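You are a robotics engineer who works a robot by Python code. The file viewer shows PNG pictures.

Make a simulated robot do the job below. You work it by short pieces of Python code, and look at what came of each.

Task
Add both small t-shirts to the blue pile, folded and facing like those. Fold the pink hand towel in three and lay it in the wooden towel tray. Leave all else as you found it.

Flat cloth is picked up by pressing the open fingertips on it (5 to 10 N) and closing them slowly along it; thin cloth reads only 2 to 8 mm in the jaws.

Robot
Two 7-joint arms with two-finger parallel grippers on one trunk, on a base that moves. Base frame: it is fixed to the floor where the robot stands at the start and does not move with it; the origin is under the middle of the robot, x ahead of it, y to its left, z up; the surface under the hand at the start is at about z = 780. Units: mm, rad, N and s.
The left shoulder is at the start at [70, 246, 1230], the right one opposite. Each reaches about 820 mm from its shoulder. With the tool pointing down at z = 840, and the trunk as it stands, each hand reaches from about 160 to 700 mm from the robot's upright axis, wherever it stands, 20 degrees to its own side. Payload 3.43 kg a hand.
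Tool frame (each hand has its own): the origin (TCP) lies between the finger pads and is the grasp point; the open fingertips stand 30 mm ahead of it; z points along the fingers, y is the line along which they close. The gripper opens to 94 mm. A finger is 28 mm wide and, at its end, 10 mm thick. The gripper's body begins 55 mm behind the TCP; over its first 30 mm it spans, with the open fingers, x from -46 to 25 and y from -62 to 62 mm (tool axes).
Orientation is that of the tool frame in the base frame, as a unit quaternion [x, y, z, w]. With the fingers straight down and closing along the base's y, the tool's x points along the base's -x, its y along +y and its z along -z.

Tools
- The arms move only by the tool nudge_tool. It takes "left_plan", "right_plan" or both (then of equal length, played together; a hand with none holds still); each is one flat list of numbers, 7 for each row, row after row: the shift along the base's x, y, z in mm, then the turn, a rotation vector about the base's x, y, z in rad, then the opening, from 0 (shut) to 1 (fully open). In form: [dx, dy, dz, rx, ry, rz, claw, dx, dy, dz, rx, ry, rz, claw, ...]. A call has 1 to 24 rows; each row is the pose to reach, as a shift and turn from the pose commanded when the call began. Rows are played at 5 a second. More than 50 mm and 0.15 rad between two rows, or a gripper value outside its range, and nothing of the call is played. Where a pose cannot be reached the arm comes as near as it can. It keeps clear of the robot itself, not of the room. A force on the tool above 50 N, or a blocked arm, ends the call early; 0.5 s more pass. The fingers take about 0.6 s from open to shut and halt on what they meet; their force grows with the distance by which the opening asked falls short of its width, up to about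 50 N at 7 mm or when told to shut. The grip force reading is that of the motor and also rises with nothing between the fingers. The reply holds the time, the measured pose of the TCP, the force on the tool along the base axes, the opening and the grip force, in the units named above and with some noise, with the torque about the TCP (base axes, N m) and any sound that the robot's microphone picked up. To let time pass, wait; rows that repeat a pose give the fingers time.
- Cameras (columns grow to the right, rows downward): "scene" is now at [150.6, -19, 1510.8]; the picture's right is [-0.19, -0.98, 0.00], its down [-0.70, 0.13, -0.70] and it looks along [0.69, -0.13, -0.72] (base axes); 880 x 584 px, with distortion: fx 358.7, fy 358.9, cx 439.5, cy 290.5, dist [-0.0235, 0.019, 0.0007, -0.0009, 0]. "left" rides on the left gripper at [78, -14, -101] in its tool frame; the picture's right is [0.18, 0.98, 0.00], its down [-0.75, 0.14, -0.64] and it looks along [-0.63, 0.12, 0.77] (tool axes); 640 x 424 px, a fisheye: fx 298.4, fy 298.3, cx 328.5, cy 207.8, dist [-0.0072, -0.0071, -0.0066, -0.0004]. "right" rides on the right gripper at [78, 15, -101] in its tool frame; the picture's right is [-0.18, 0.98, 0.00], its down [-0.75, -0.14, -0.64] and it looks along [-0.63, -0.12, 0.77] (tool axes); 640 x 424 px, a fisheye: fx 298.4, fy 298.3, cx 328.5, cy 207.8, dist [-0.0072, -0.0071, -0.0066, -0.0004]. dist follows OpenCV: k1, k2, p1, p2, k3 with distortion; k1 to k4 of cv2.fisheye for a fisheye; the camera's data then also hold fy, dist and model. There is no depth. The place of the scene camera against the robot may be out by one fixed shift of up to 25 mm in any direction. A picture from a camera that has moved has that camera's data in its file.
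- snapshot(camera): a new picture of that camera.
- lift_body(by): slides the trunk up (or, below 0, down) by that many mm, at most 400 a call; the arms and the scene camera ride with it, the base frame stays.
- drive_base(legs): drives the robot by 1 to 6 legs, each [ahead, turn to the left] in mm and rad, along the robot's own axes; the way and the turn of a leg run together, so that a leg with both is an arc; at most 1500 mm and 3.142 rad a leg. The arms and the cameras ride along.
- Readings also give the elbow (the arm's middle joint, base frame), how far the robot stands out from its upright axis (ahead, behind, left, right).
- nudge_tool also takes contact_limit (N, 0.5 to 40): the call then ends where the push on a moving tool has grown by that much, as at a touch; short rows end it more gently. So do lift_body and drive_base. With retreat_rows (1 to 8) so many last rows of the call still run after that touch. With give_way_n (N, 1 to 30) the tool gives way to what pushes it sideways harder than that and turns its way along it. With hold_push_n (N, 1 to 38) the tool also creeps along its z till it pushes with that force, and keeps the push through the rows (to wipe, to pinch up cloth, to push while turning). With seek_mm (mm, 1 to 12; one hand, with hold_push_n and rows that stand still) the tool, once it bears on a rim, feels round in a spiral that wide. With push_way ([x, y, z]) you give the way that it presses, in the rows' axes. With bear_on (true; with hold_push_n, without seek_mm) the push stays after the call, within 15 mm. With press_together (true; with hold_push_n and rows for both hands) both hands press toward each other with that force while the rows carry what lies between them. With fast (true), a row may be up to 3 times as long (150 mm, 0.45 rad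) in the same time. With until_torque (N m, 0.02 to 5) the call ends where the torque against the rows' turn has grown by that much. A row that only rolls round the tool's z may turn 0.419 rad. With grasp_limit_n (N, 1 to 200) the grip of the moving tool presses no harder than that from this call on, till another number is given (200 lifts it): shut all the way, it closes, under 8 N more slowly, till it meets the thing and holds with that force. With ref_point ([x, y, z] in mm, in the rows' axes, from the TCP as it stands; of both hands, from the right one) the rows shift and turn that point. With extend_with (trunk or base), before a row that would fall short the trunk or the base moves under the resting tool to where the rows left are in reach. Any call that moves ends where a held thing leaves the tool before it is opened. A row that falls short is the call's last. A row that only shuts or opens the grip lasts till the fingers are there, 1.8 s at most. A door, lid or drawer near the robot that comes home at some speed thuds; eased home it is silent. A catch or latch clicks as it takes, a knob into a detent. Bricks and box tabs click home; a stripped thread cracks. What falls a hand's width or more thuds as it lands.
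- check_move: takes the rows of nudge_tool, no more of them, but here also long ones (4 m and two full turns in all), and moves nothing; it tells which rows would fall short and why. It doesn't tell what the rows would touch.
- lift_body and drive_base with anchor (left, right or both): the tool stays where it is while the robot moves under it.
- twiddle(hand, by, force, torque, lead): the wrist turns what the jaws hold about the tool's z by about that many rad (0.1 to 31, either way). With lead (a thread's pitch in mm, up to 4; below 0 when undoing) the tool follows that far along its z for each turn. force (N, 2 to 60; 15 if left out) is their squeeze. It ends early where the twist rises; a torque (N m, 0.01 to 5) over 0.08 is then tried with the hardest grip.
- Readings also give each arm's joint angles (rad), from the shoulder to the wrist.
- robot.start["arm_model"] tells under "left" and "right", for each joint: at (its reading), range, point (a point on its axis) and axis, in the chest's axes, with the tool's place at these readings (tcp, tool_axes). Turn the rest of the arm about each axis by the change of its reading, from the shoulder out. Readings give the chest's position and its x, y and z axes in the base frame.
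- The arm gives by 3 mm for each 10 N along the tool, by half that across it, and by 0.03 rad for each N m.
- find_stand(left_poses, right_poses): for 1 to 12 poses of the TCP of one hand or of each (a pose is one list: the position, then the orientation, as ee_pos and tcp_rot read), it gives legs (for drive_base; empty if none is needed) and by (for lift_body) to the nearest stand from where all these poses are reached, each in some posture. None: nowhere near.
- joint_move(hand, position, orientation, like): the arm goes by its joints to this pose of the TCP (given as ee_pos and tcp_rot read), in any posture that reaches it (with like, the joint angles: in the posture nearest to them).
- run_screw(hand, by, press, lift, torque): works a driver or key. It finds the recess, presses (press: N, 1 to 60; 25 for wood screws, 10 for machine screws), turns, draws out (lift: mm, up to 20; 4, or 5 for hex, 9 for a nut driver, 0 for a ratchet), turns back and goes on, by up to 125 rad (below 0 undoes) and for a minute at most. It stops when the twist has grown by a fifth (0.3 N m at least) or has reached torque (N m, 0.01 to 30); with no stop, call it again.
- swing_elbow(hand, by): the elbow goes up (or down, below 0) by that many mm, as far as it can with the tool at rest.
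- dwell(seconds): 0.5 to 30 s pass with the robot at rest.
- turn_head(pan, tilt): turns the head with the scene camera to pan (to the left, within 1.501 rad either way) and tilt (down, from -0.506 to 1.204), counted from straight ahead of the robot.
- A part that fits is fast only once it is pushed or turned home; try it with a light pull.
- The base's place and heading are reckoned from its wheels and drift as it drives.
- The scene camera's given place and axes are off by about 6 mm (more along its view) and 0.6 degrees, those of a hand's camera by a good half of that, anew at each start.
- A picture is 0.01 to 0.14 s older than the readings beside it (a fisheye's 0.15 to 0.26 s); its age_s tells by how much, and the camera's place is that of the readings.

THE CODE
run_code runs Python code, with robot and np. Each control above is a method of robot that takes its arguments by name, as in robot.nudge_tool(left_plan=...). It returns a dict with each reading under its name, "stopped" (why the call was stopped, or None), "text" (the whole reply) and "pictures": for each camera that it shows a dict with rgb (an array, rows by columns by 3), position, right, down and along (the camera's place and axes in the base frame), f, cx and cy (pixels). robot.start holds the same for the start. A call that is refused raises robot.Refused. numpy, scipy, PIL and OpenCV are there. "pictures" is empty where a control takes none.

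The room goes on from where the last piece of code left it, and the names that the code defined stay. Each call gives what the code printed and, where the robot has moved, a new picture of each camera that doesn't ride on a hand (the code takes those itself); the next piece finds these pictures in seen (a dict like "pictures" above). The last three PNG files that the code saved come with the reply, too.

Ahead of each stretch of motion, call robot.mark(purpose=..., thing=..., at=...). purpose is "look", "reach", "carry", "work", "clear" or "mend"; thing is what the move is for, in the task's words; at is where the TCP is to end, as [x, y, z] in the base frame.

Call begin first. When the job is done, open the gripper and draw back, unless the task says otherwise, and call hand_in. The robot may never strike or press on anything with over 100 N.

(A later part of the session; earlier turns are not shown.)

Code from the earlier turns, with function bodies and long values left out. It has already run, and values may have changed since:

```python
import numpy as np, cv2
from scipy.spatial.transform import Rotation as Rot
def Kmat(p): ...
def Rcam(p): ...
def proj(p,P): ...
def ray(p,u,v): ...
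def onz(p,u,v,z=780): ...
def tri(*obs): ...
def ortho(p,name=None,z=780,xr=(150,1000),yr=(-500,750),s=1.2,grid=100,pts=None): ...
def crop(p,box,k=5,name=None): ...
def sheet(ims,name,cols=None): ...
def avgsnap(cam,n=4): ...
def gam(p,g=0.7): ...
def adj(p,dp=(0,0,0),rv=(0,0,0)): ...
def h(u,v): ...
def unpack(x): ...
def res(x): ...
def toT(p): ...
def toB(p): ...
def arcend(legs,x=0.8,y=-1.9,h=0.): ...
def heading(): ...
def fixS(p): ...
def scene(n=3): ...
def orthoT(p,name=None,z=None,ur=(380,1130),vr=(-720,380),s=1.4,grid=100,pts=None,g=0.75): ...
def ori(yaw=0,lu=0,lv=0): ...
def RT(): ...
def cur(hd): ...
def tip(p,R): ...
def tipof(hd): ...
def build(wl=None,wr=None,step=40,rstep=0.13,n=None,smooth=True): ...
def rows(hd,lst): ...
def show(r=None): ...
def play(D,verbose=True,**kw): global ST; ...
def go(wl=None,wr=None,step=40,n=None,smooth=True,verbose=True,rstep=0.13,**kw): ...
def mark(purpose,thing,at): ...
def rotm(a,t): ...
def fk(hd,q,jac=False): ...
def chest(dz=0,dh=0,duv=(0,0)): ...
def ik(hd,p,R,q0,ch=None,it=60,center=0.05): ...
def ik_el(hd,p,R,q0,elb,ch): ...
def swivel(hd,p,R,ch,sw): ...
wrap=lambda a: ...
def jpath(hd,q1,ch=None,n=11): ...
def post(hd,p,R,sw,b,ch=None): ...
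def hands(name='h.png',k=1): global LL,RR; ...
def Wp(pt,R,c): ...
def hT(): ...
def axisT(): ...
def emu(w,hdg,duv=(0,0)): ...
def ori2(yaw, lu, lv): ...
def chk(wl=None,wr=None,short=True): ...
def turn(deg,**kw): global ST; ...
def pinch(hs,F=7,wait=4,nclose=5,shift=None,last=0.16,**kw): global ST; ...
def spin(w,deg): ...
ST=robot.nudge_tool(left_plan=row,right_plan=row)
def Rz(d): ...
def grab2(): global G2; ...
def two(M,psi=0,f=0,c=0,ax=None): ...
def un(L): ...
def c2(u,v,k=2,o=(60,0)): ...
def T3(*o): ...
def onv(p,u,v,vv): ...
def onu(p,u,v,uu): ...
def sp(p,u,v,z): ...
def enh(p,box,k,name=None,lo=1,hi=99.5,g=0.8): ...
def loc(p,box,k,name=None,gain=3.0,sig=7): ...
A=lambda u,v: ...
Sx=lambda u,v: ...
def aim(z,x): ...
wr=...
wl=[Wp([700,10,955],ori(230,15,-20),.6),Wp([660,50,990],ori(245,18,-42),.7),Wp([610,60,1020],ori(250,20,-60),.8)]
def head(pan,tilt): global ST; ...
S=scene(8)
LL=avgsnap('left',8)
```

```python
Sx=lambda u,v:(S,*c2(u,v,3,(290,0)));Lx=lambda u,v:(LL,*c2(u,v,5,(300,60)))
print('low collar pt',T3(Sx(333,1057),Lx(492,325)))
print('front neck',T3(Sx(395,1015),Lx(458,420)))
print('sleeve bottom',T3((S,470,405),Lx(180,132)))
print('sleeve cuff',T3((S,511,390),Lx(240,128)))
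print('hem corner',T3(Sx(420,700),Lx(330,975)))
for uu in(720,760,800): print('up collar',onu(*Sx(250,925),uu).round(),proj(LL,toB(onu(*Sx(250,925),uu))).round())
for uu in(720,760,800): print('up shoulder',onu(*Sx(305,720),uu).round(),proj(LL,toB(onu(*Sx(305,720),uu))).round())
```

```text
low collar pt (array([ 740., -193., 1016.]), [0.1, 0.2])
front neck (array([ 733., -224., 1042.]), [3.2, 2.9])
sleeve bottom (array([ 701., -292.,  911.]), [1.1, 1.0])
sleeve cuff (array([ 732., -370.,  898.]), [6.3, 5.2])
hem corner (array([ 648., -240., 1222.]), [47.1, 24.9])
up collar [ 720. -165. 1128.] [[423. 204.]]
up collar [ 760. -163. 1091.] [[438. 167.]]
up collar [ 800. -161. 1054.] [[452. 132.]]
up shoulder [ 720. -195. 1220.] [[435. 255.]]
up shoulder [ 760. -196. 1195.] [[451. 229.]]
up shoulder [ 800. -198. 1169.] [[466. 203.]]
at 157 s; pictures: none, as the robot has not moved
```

```python
mark('work','purple t-shirt',[505,-210,845])
wr=[Wp([835,-85,1215],aim([.58,.66,-.48],[0,0,-1]),0),Wp([830,-88,1165],aim([.58,.66,-.48],[0,0,-1]),0),Wp([740,-122,1100],aim([.55,.6,-.55],[0,0,-1]),0),Wp([600,-175,965],aim([.45,.45,-.75],[-.7,-.4,-.5]),0),Wp([505,-212,820],aim([.2,.2,-.95],[-.9,-.4,0]),0)]
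wl=[Wp([610,120,1020],ori(240,15,-45),.7),Wp([620,135,1015],ori(236,14,-40),.7),Wp([660,140,1005],ori(225,12,-30),.6),Wp([720,130,990],ori(210,10,-20),.5),Wp([770,110,975],ori(200,10,-15),.45)]
if chk(wl,wr):
    go(wl,wr,step=[40,20,28,28,25],rstep=0.13);head(0.0,1.12)
    hands();S=scene(6)
    orthoT(S,'a.png',ur=(420,1000),vr=(-420,130),s=2.2,grid=50,z=790,g=0.55)
```

```text
right: row 1, 2 (row 1: joint 7 at its end ; short by 26.0 mm and 0.035
at 157 s; pictures: scene
```

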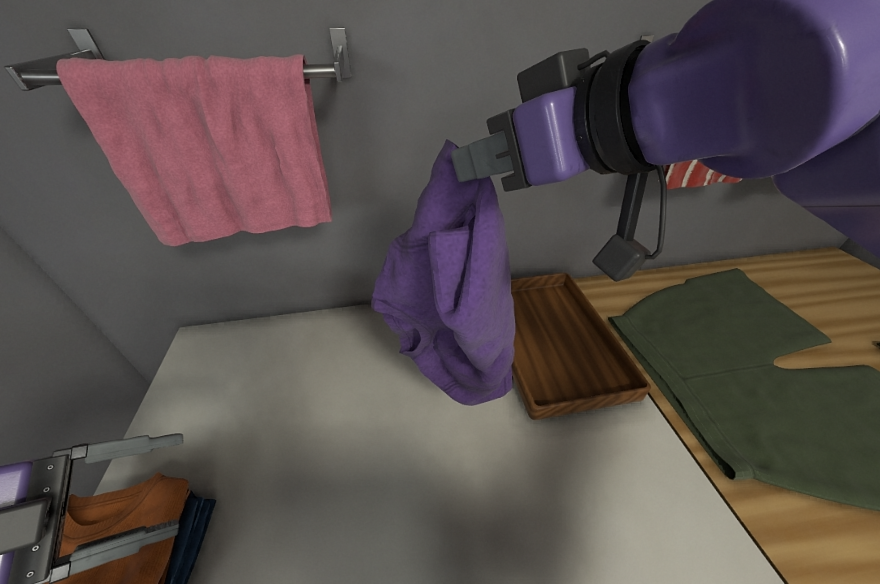

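```python
R1=aim([.76,.42,-.46],[-.1,.15,-1])
wr=[Wp([850,-130,1215],R1,0),Wp([845,-132,1165],R1,0),Wp([752,-150,1100],aim([.72,.4,-.55],[-.15,.12,-1]),0),Wp([610,-180,965],aim([.55,.3,-.78],[-.8,-.25,-.5]),0),Wp([505,-205,820],aim([.22,.15,-.95],[-.95,-.25,0]),0)]
if chk(wl,wr):
    go(wl,wr,step=[40,20,28,28,25],rstep=0.13);head(0.0,1.12)
    hands();S=scene(6)
    orthoT(S,'a.png',ur=(420,1000),vr=(-420,130),s=2.2,grid=50,z=790,g=0.55)
```

```text
every row is in reach
left tcp [ 764.6  118.2 1003.3] tip [769.8 110.5 974.8] z [ 0.17 -0.26 -0.95] F [-0.6  0.9 -0.1] open 42.6 grip 0.0 elb [ 455.  351. 1135.] q [1.55 1.52 1.75 2.   1.21 1.69 0.52]
right tcp [ 497.9 -209.5  848.9] tip [ 504.6 -205.   820. ] z [ 0.22  0.15 -0.96] F [ 0.1 -0.3  0.5] open 5.2 grip 32.0 elb [ 505. -564. 1101.] q [ 1.49  0.47  1.24  2.43  0.53  1.55 -1.98]
t 164.4 stopped None chest z 1130.5
["left joints allow a turn about the tool's z of: [3.491, -2.443]", "right joints allow a turn about the tool's z of: [6.283, -2.094]"]
at 166 s; pictures: scene, h.png, a.png
```

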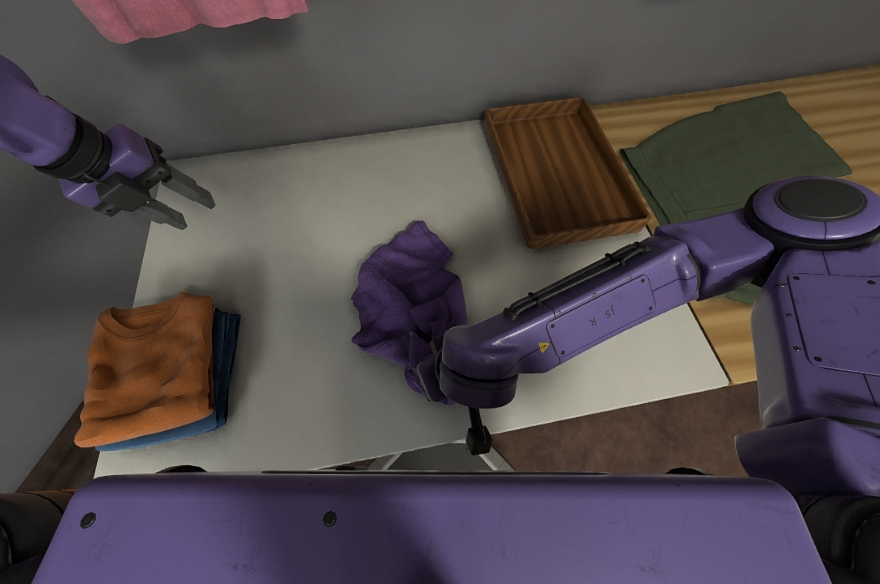

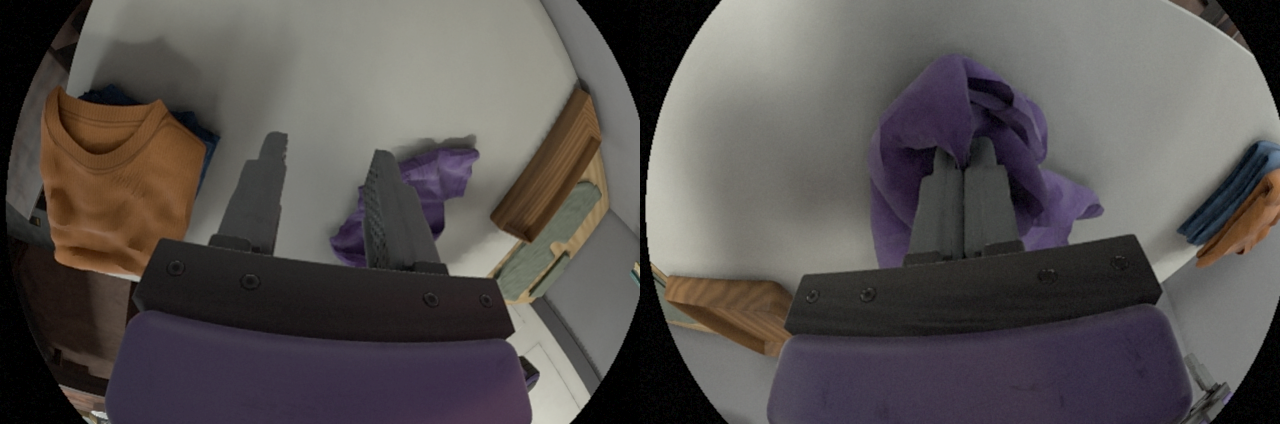

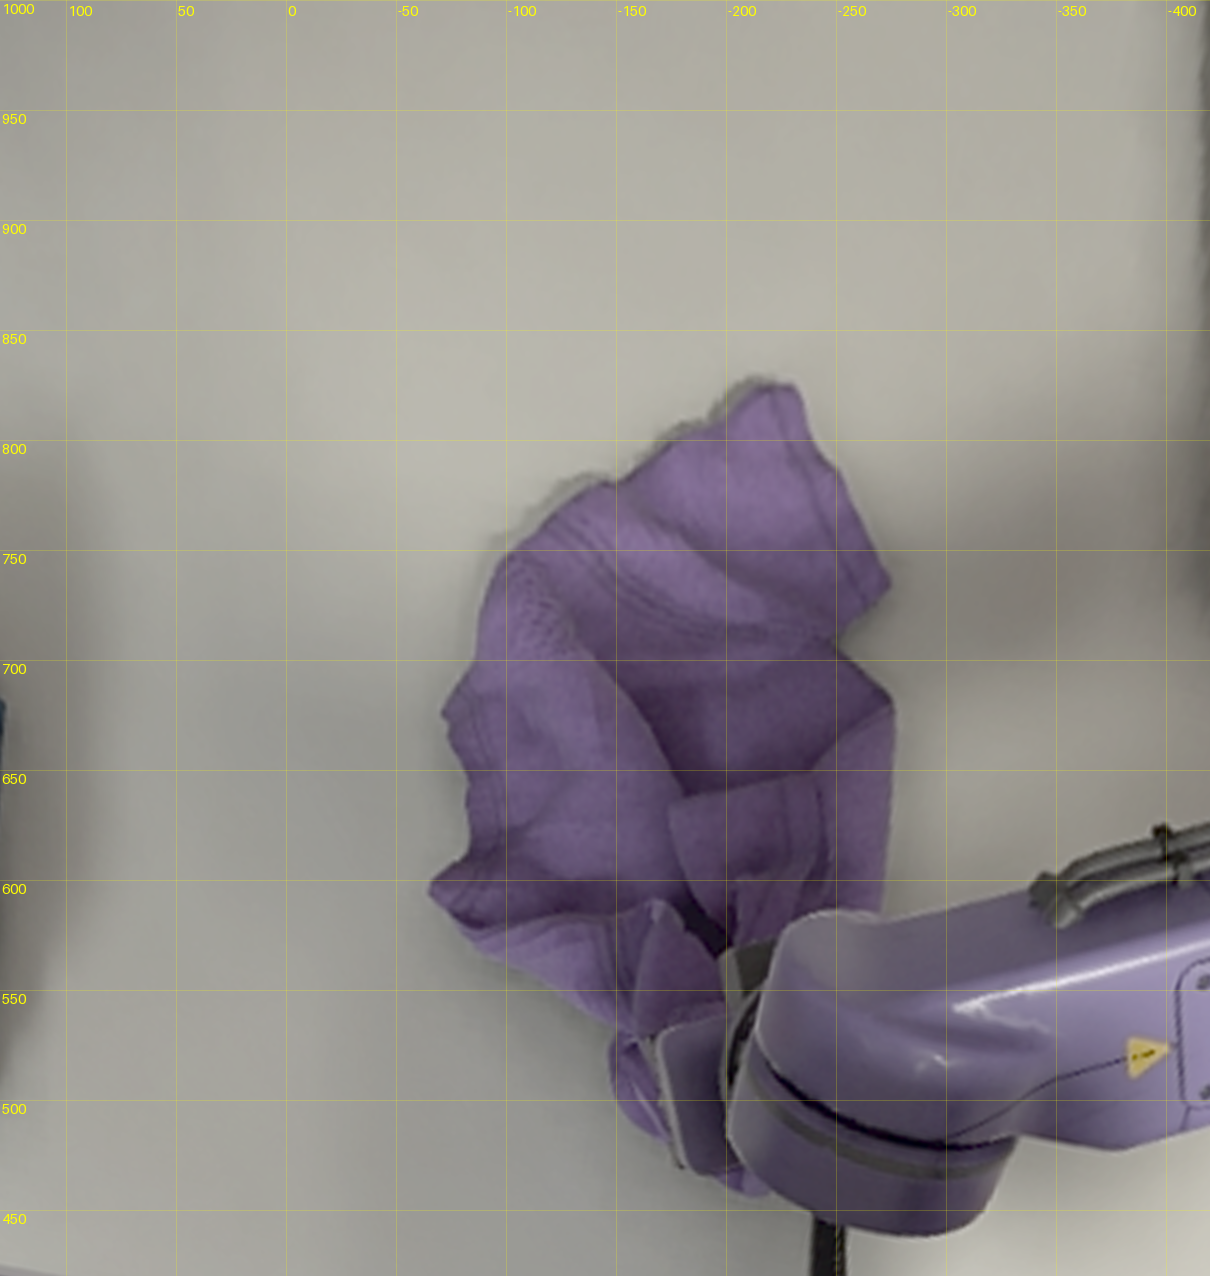

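```python
mark('clear','purple t-shirt',[520,-260,960])
R0_=cur('right')[1]
wr=[Wp([503,-205,822],R0_,.35),Wp([500,-210,870],R0_,.45),Wp([510,-265,935],ori(0,5,18),.45)]
wl=[Wp([775,85,960],ori(200,10,-15),.45),Wp([790,10,925],ori(190,10,-10),.42),Wp([800,-110,890],ori(175,10,-8),.4)]
if chk(wl,wr): go(wl,wr,step=40,n=[3,None,None],rstep=0.13)
hands();S=scene(8);RR=avgsnap('right',8)
orthoT(S,'a.png',ur=(420,880),vr=(-350,20),s=2.8,grid=50,z=800,g=0.55);enh(RR,(120,0,600,270),3,'b.png',hi=75)
```

```text
right: row 3 (row 3: joint 4 at its end ; short by 80.0 mm and 0.297
at 166 s; pictures: scene, h.png, a.png, b.png
```

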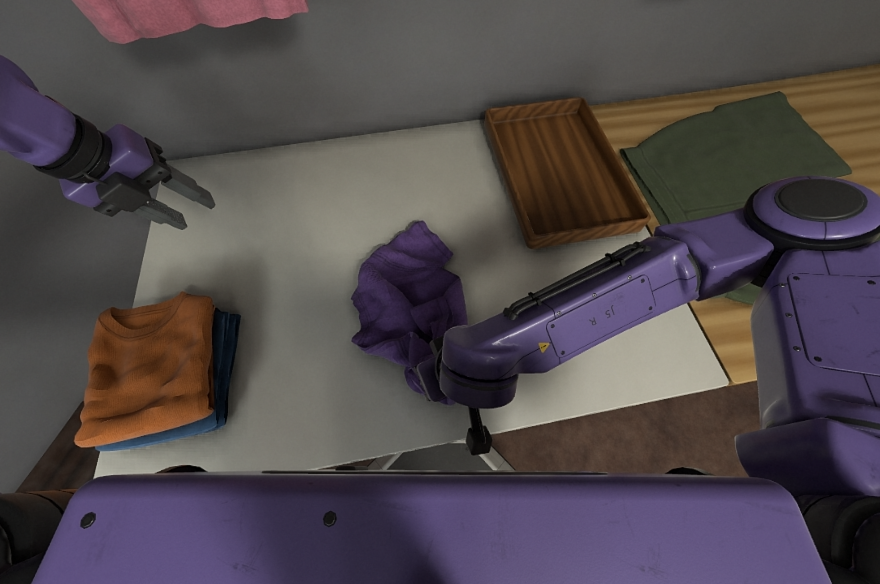

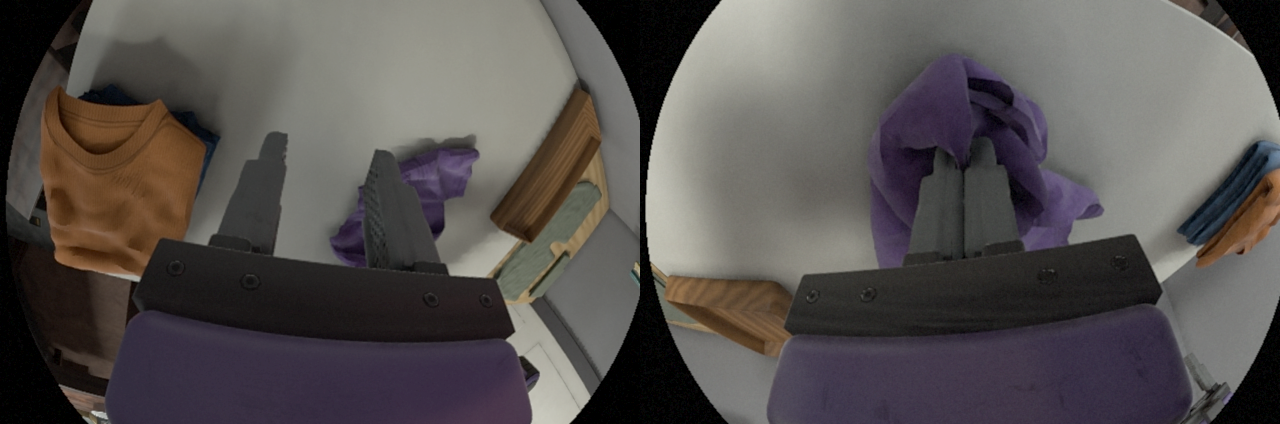

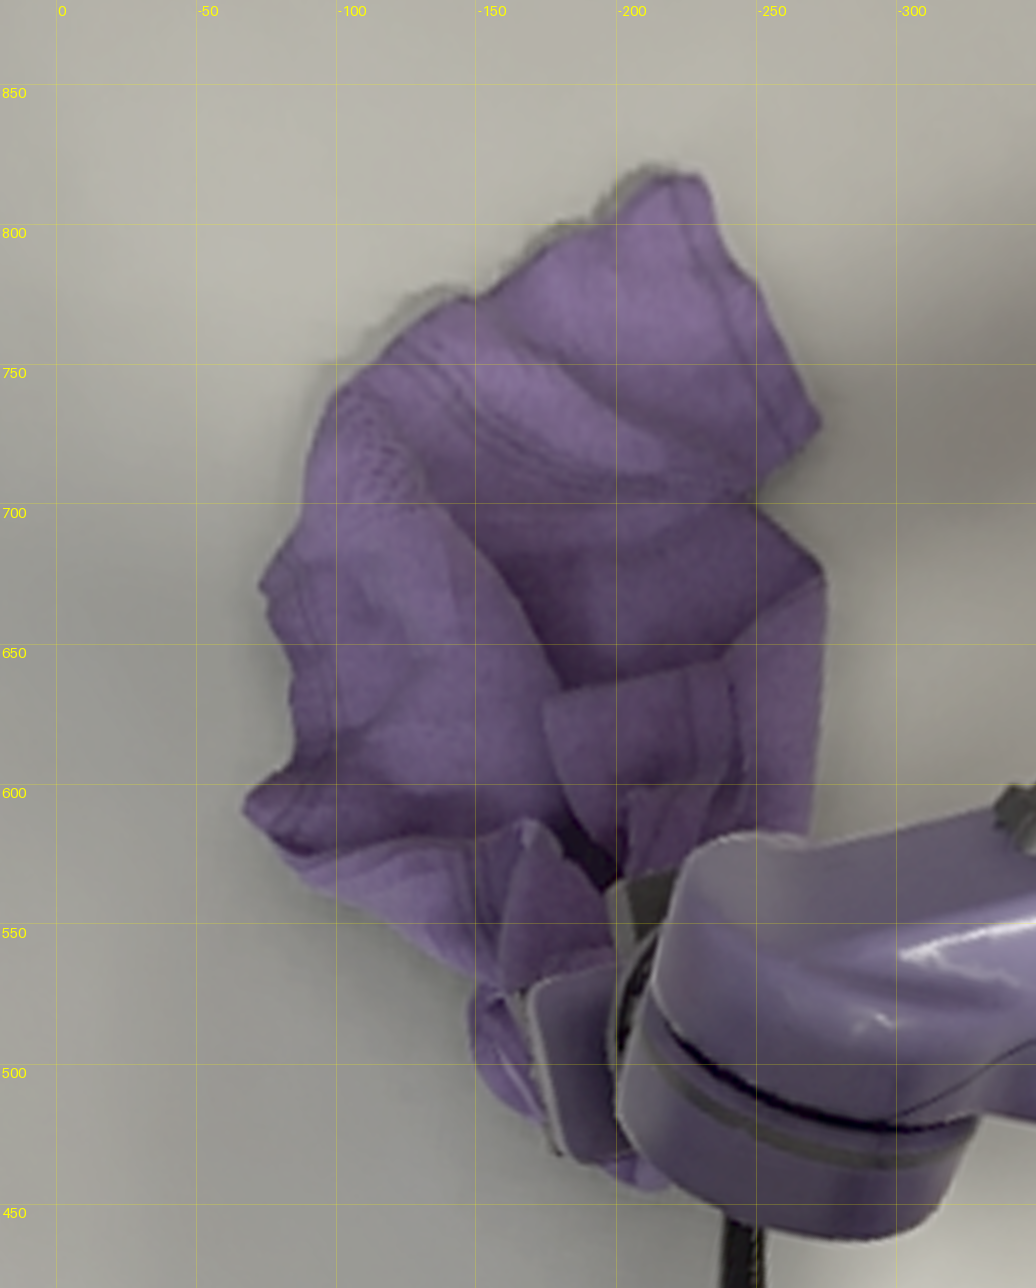

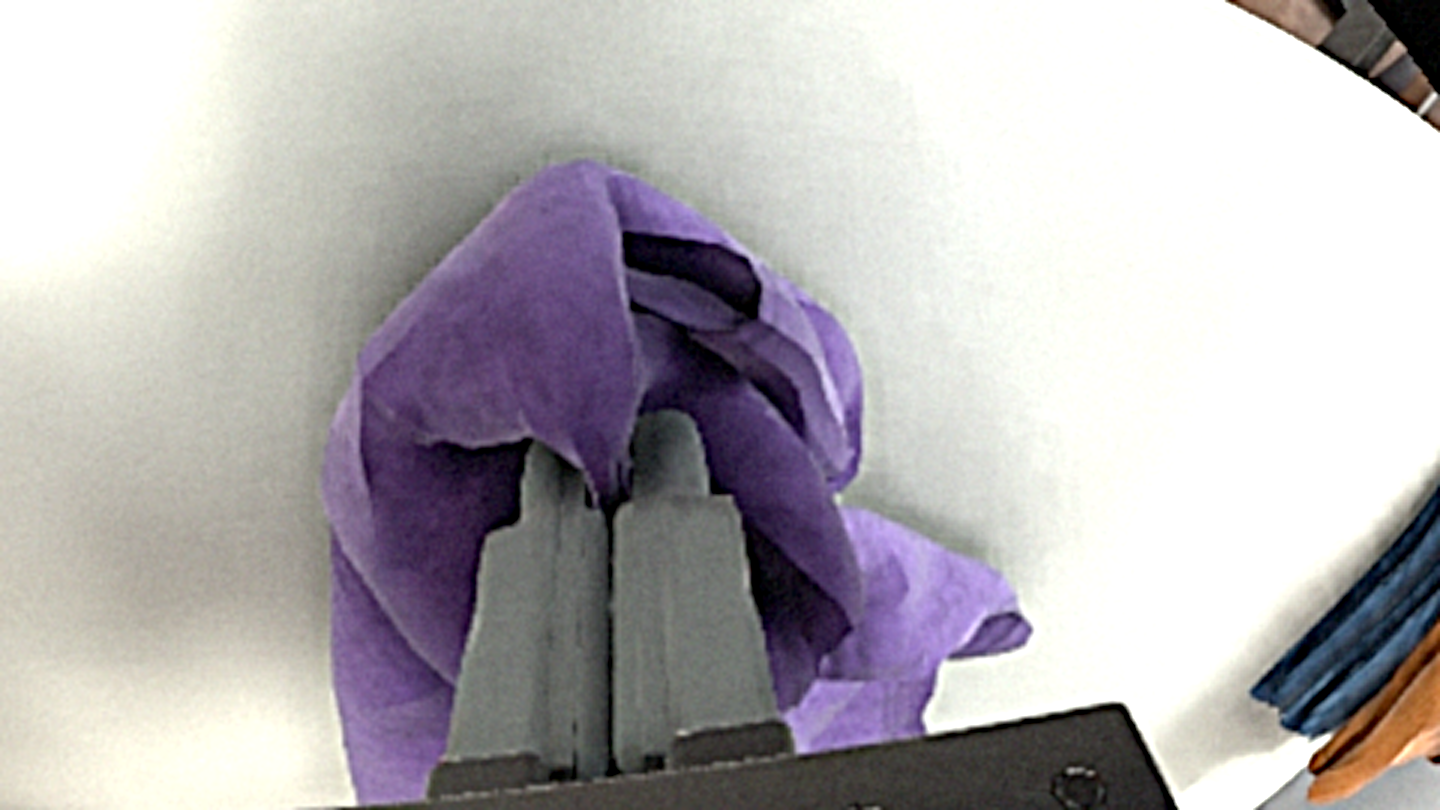

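```python
wr=[Wp([503,-205,822],R0_,.35),Wp([505,-210,870],R0_,.45),Wp([525,-275,925],ori(0,-5,0),.45)]
if chk(wl,wr):
    go(wl,wr,step=40,n=[3,None,None],rstep=0.13)
    hands();S=scene(8);RR=avgsnap('right',8)
    orthoT(S,'a.png',ur=(420,880),vr=(-350,20),s=2.8,grid=50,z=800,g=0.55);enh(RR,(120,0,600,270),3,'b.png',hi=75)
```

```text
every row is in reach
left tcp [ 794.7 -105.4  919.9] tip [ 799.9 -109.6  890.6] z [ 0.17 -0.14 -0.98] F [-0.1  0.8 -0.7] open 36.6 grip 0.0 elb [ 608.  220. 1108.] q [1.47 0.81 1.62 1.8  0.9  1.64 0.62]
right tcp [ 527.8 -275.4  955.6] tip [ 525.1 -275.4  925.7] z [-0.09  0.   -1.  ] F [ 0.6 -0.5 -0.8] open 42.2 grip 0.1 elb [ 474. -604. 1155.] q [ 1.69  0.65  1.53  2.3   1.15  1.87 -2.29]
t 168.3 stopped None chest z 1128.1
["left joints allow a turn about the tool's z of: [3.665, -3.142]", "right joints allow a turn about the tool's z of: [5.934, -0.698]"]
at 168 s; pictures: scene, h.png, a.png, b.png
```

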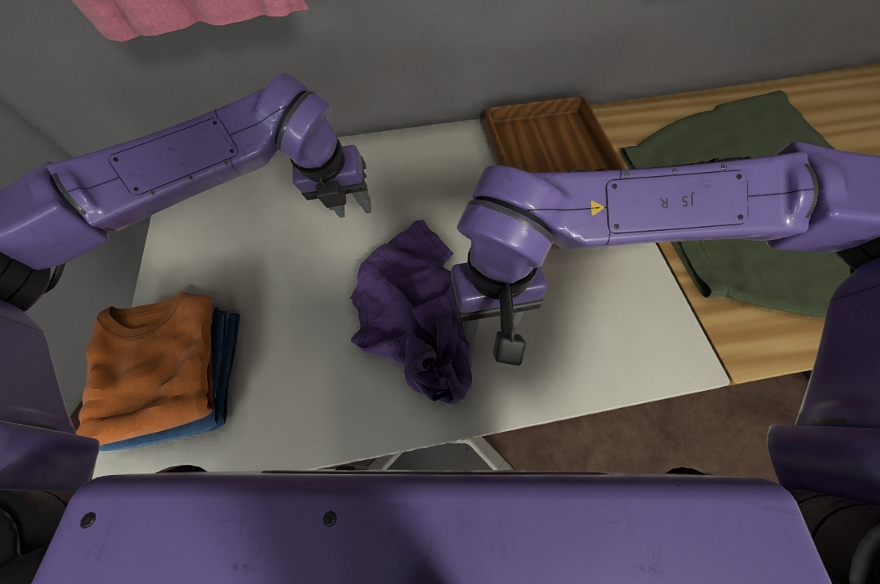

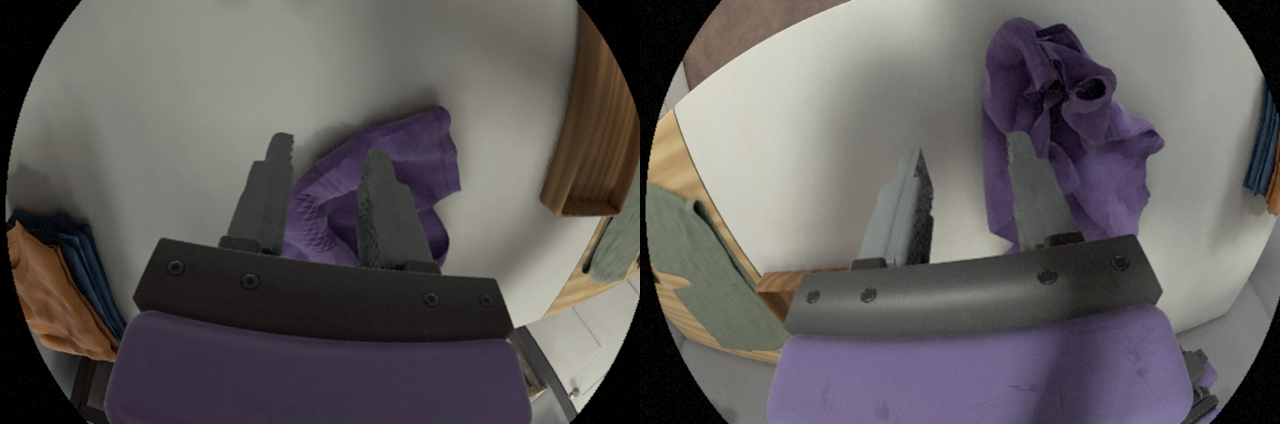

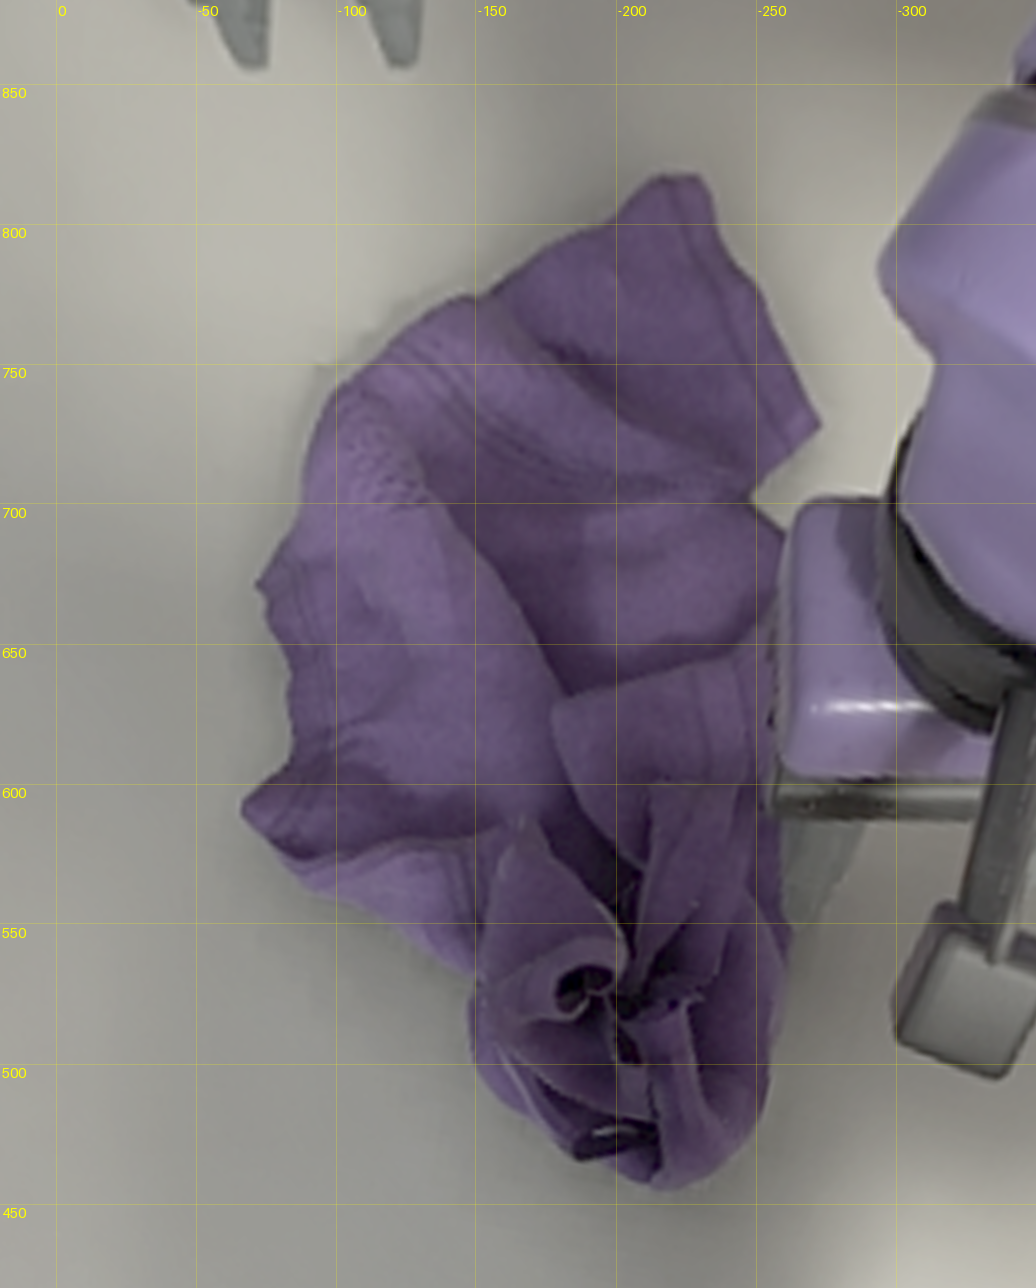

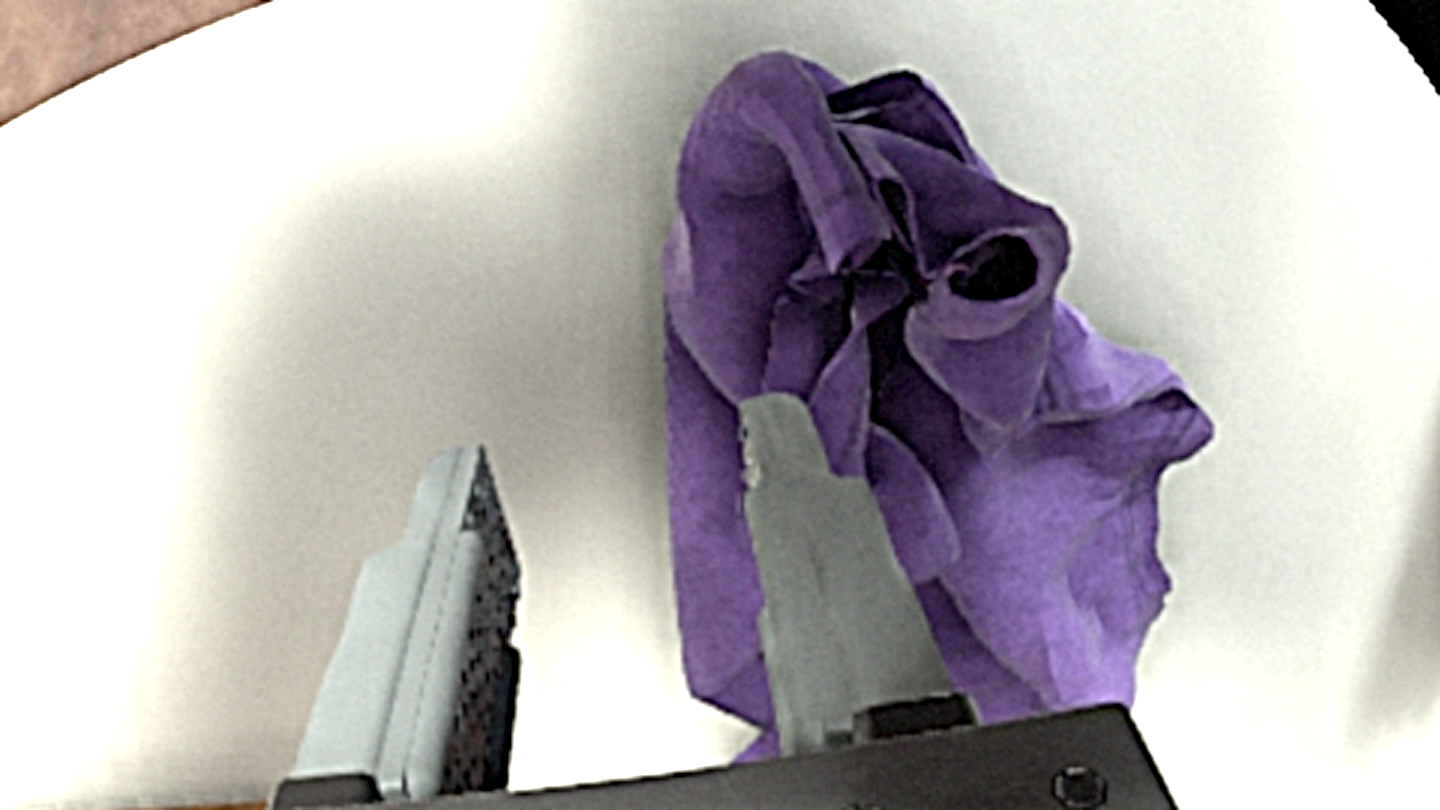

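```python
mark('reach','purple t-shirt',[748,-135,820])
wl=[Wp([752,-133,850],ori(127,0,0),.4)]
wr=[Wp([530,-210,920],ori(-60,0,0),.42),Wp([560,-135,865],ori(-120,0,0),.4)]
wl=[Wp([778,-120,875],ori(150,5,-3),.4)]+wl
if chk(wl,wr):
    go(wl,wr,step=35,rstep=0.14)
    LL=avgsnap('left',8);RR=avgsnap('right',8)
    sheet([enh(LL,(120,0,600,270),2,hi=75),enh(RR,(120,0,600,270),2,hi=75)],'b.png',1)
    sheet([orthoT(LL,ur=(670,850),vr=(-240,-50),s=4,grid=20,z=790,g=0.5),orthoT(RR,ur=(480,660),vr=(-230,-40),s=4,grid=20,z=790,g=0.5)],'a.png')
```

```text
every row is in reach
left tcp [ 752.4 -132.9  879.7] tip [ 752.5 -133.   849.7] z [ 0.   -0.01 -1.  ] F [ 0.6  0.6 -0.2] open 36.6 grip 0.2 elb [ 629.  176. 1121.] q [ 1.56  0.64  1.42  1.73  1.01  1.7  -0.16]
right tcp [ 560.4 -134.9  894.1] tip [ 560.4 -134.8  864.1] z [-0.  0. -1.] F [ 0.4 -0.1 -0.1] open 39.2 grip 0.0 elb [ 536. -470. 1059.] q [ 1.32  0.13  1.62  1.93  0.65  2.05 -0.15]
t 172.1 stopped None chest z 1129.7
["left joints allow a turn about the tool's z of: [2.967, -4.189]", "right joints allow a turn about the tool's z of: [3.84, -3.142]"]
at 172 s; pictures: scene, b.png, a.png
```

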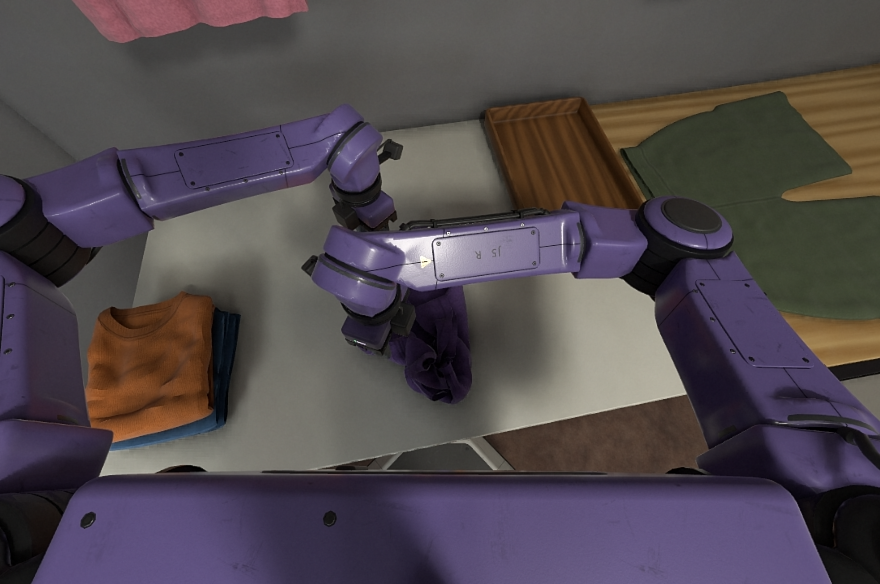

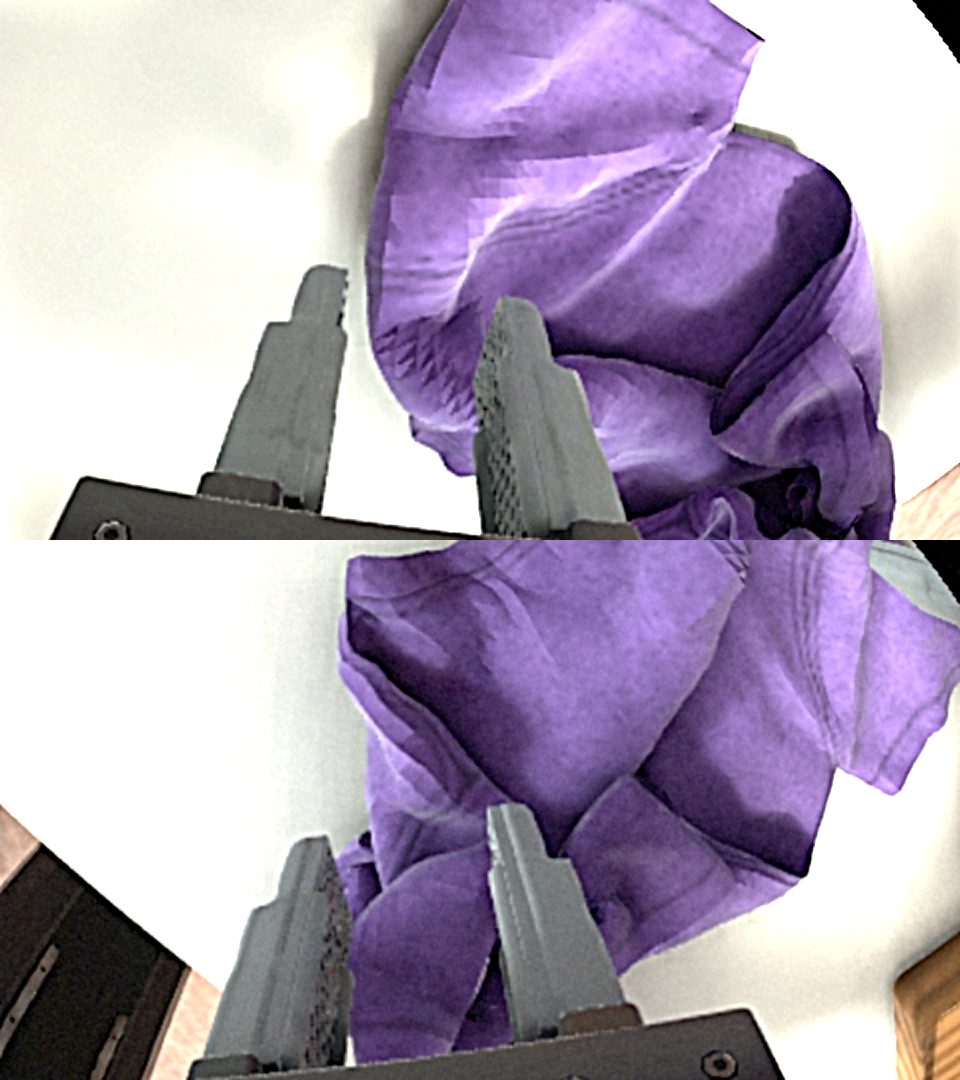

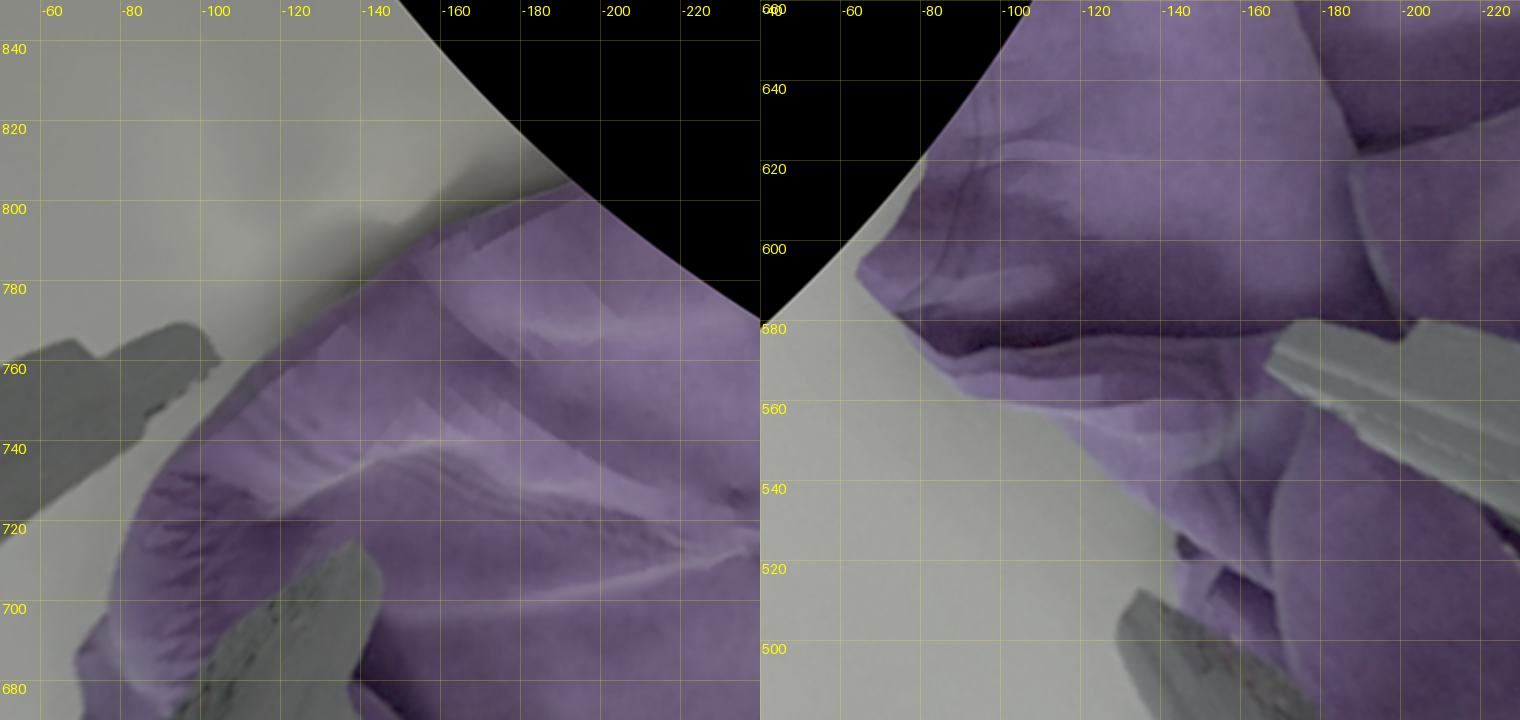

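```python
mark('reach','purple t-shirt',[738,-124,814])
go([Wp([738,-124,815],ori(127),.45),Wp([738,-124,788],ori(127),.45)],[Wp([560,-136,822],ori(-120),.43),Wp([560,-136,790],ori(-120),.43)],step=[20,12],verbose=False)
pinch(['left','right'],F=5,wait=3,nclose=4)
hands()
sheet([enh(LL,(120,0,600,270),2,hi=75),enh(RR,(120,0,600,270),2,hi=75)],'b.png',1)
```

```text
left tcp [ 737.2 -124.8  812.8] tip [ 737.1 -124.7  782.8] z [-0.    0.01 -1.  ] F [-1.9  2.3  4.8] open 4.6 grip 10.8 elb [ 626.  178. 1088.] q [ 1.42  0.65  1.39  1.73  0.94  1.59 -0.1 ]
right tcp [ 559.6 -136.6  816.7] tip [ 559.8 -136.7  786.7] z [ 0.01 -0.   -1.  ] F [ 1.8 -0.6  5.1] open 4.8 grip 5.2 elb [ 523. -469. 1022.] q [ 1.2   0.14  1.49  1.87  0.56  1.9  -0.11]
t 181.2 stopped None chest z 1129.9
["left joints allow a turn about the tool's z of: [2.967, -4.189]", "right joints allow a turn about the tool's z of: [4.189, -3.142]"]
at 181 s; pictures: scene, h.png, b.png
```

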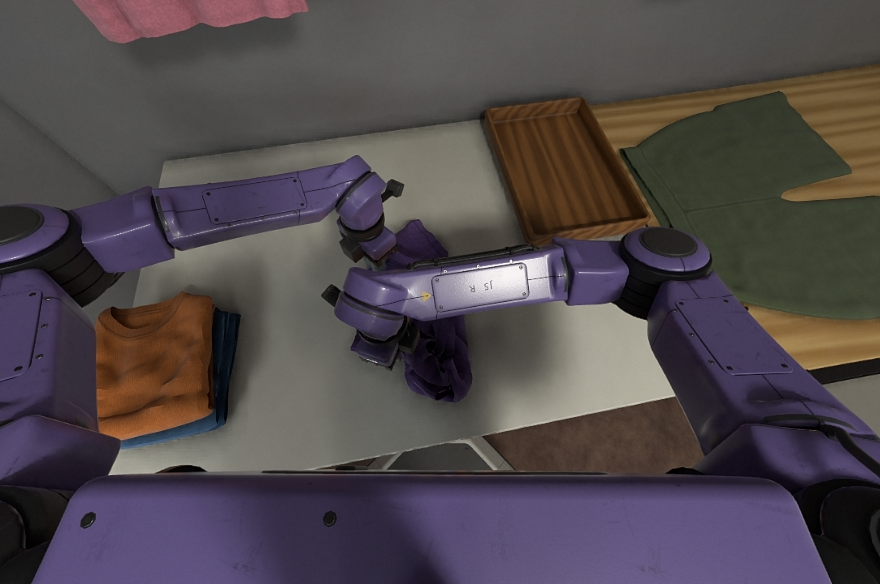

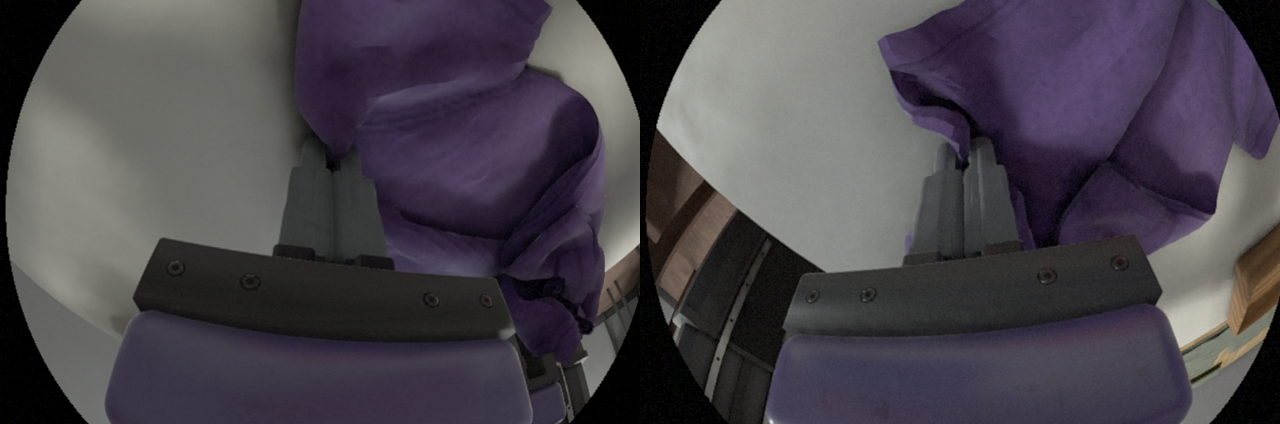

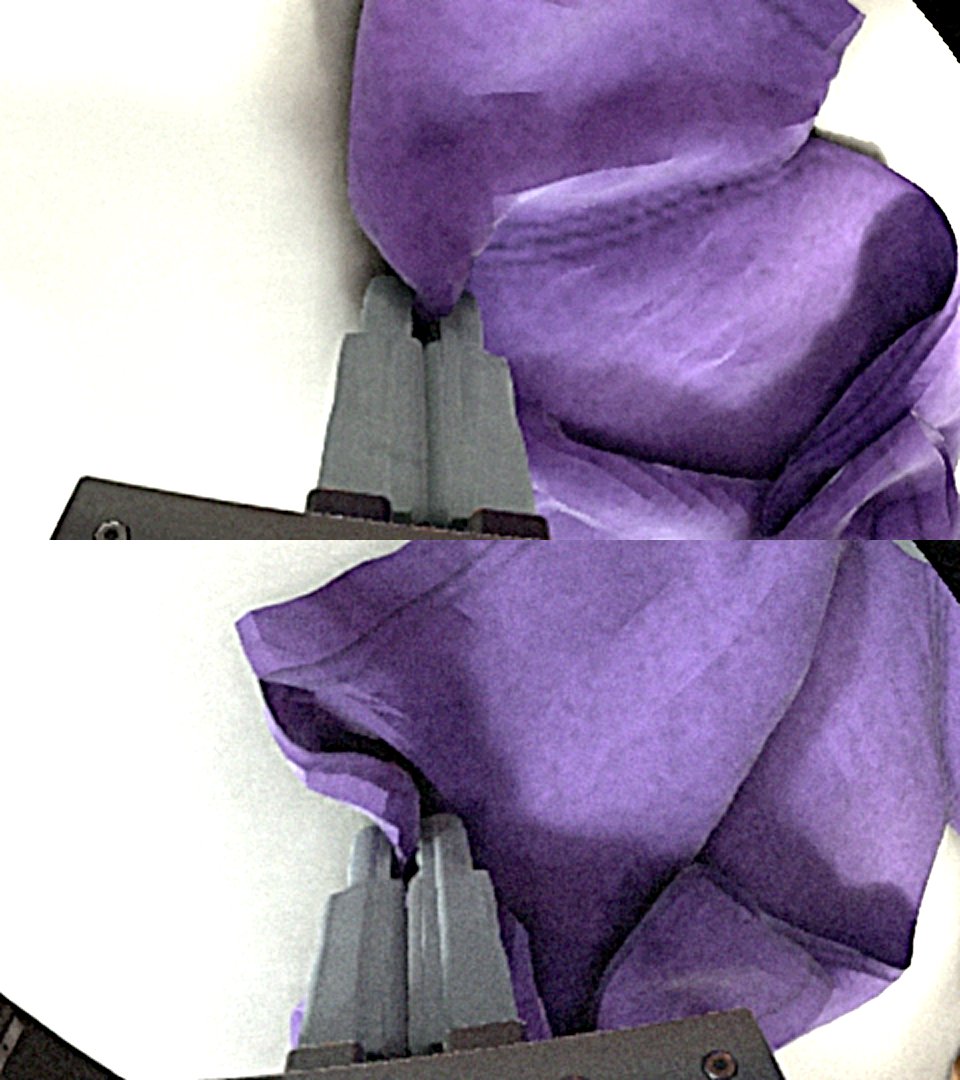

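```python
def sh(M,ang,w,yl,yr,f,i,c=0):
    d=Rz(ang).apply([0,w/2,0]);M=np.array(M,float)
    def o(y,s): return Rz(ang)*Rot.from_rotvec(np.radians([s*i,-f,0]))*Rz(-ang)*ori(y)
    return Wp(M+d,o(yl,-1),c),Wp(M-d,o(yr,1),c)
P=[sh([650,-125,880],-80,190,135,-118,3,3),sh([665,-130,1020],-55,215,170,-105,15,12),sh([700,-150,1150],-22,232,215,-85,32,20),sh([735,-160,1250],0,240,247,-67,45,22)]
Q=[sh([840,-160,1180],0,240,247,-67,45,22),sh([650,-160,990],0,240,247,-67,30,15),sh([485,-160,800],0,240,247,-67,5,0)]
mark('work','purple t-shirt',[715,-40,1270])
if chk(*un(P+Q)):
    go(*un(P),step=35,rstep=0.13);head(0.15,0.8)
    hands();S=scene(6)
    enh(S,(200,30,700,480),3,'a.png',hi=97)
```

```text
left: row 6, 7 (row 6: joint 4 at its end ; short by 81.0 mm and 0.087
at 181 s; pictures: scene
```

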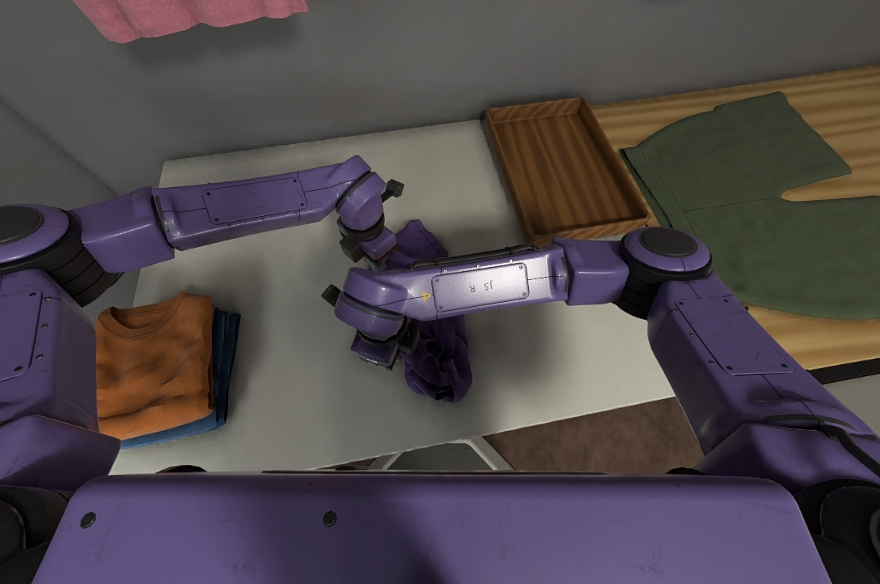

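```python
for hdg in(-4,0,4):
    Q=[sh([840,-160,1180],0,240,247,-67,45,22),sh([740,-160,1080],0,240,247,-67,28,12),sh([640,-160,975],0,240,247,-67,10,3),sh([560,-160,890],0,240,247,-67,0,0),sh([485,-160,800],0,240,247,-67,0,0)]
    wl,wr=un(P[:2]);ql,qr=un(P[2:]+Q)
    print(hdg,end=': ');chk(wl+[emu(w,hdg) for w in ql],wr+[emu(w,hdg) for w in qr])
```

```text
-4: left: row 9 (row 9: joint 4 at its end ; short by 79.0 mm and 0.0
0: left: row 9 (row 9: joint 4 at its end ; short by 20.0 mm and 0.0 | right: row 9 (row 9: joint 4 at its end ; short by 49.0 mm and 0.0
4: right: row 9 (row 9: joint 4 at its end ; short by 96.0 mm and 0.0
at 181 s; pictures: scene
```

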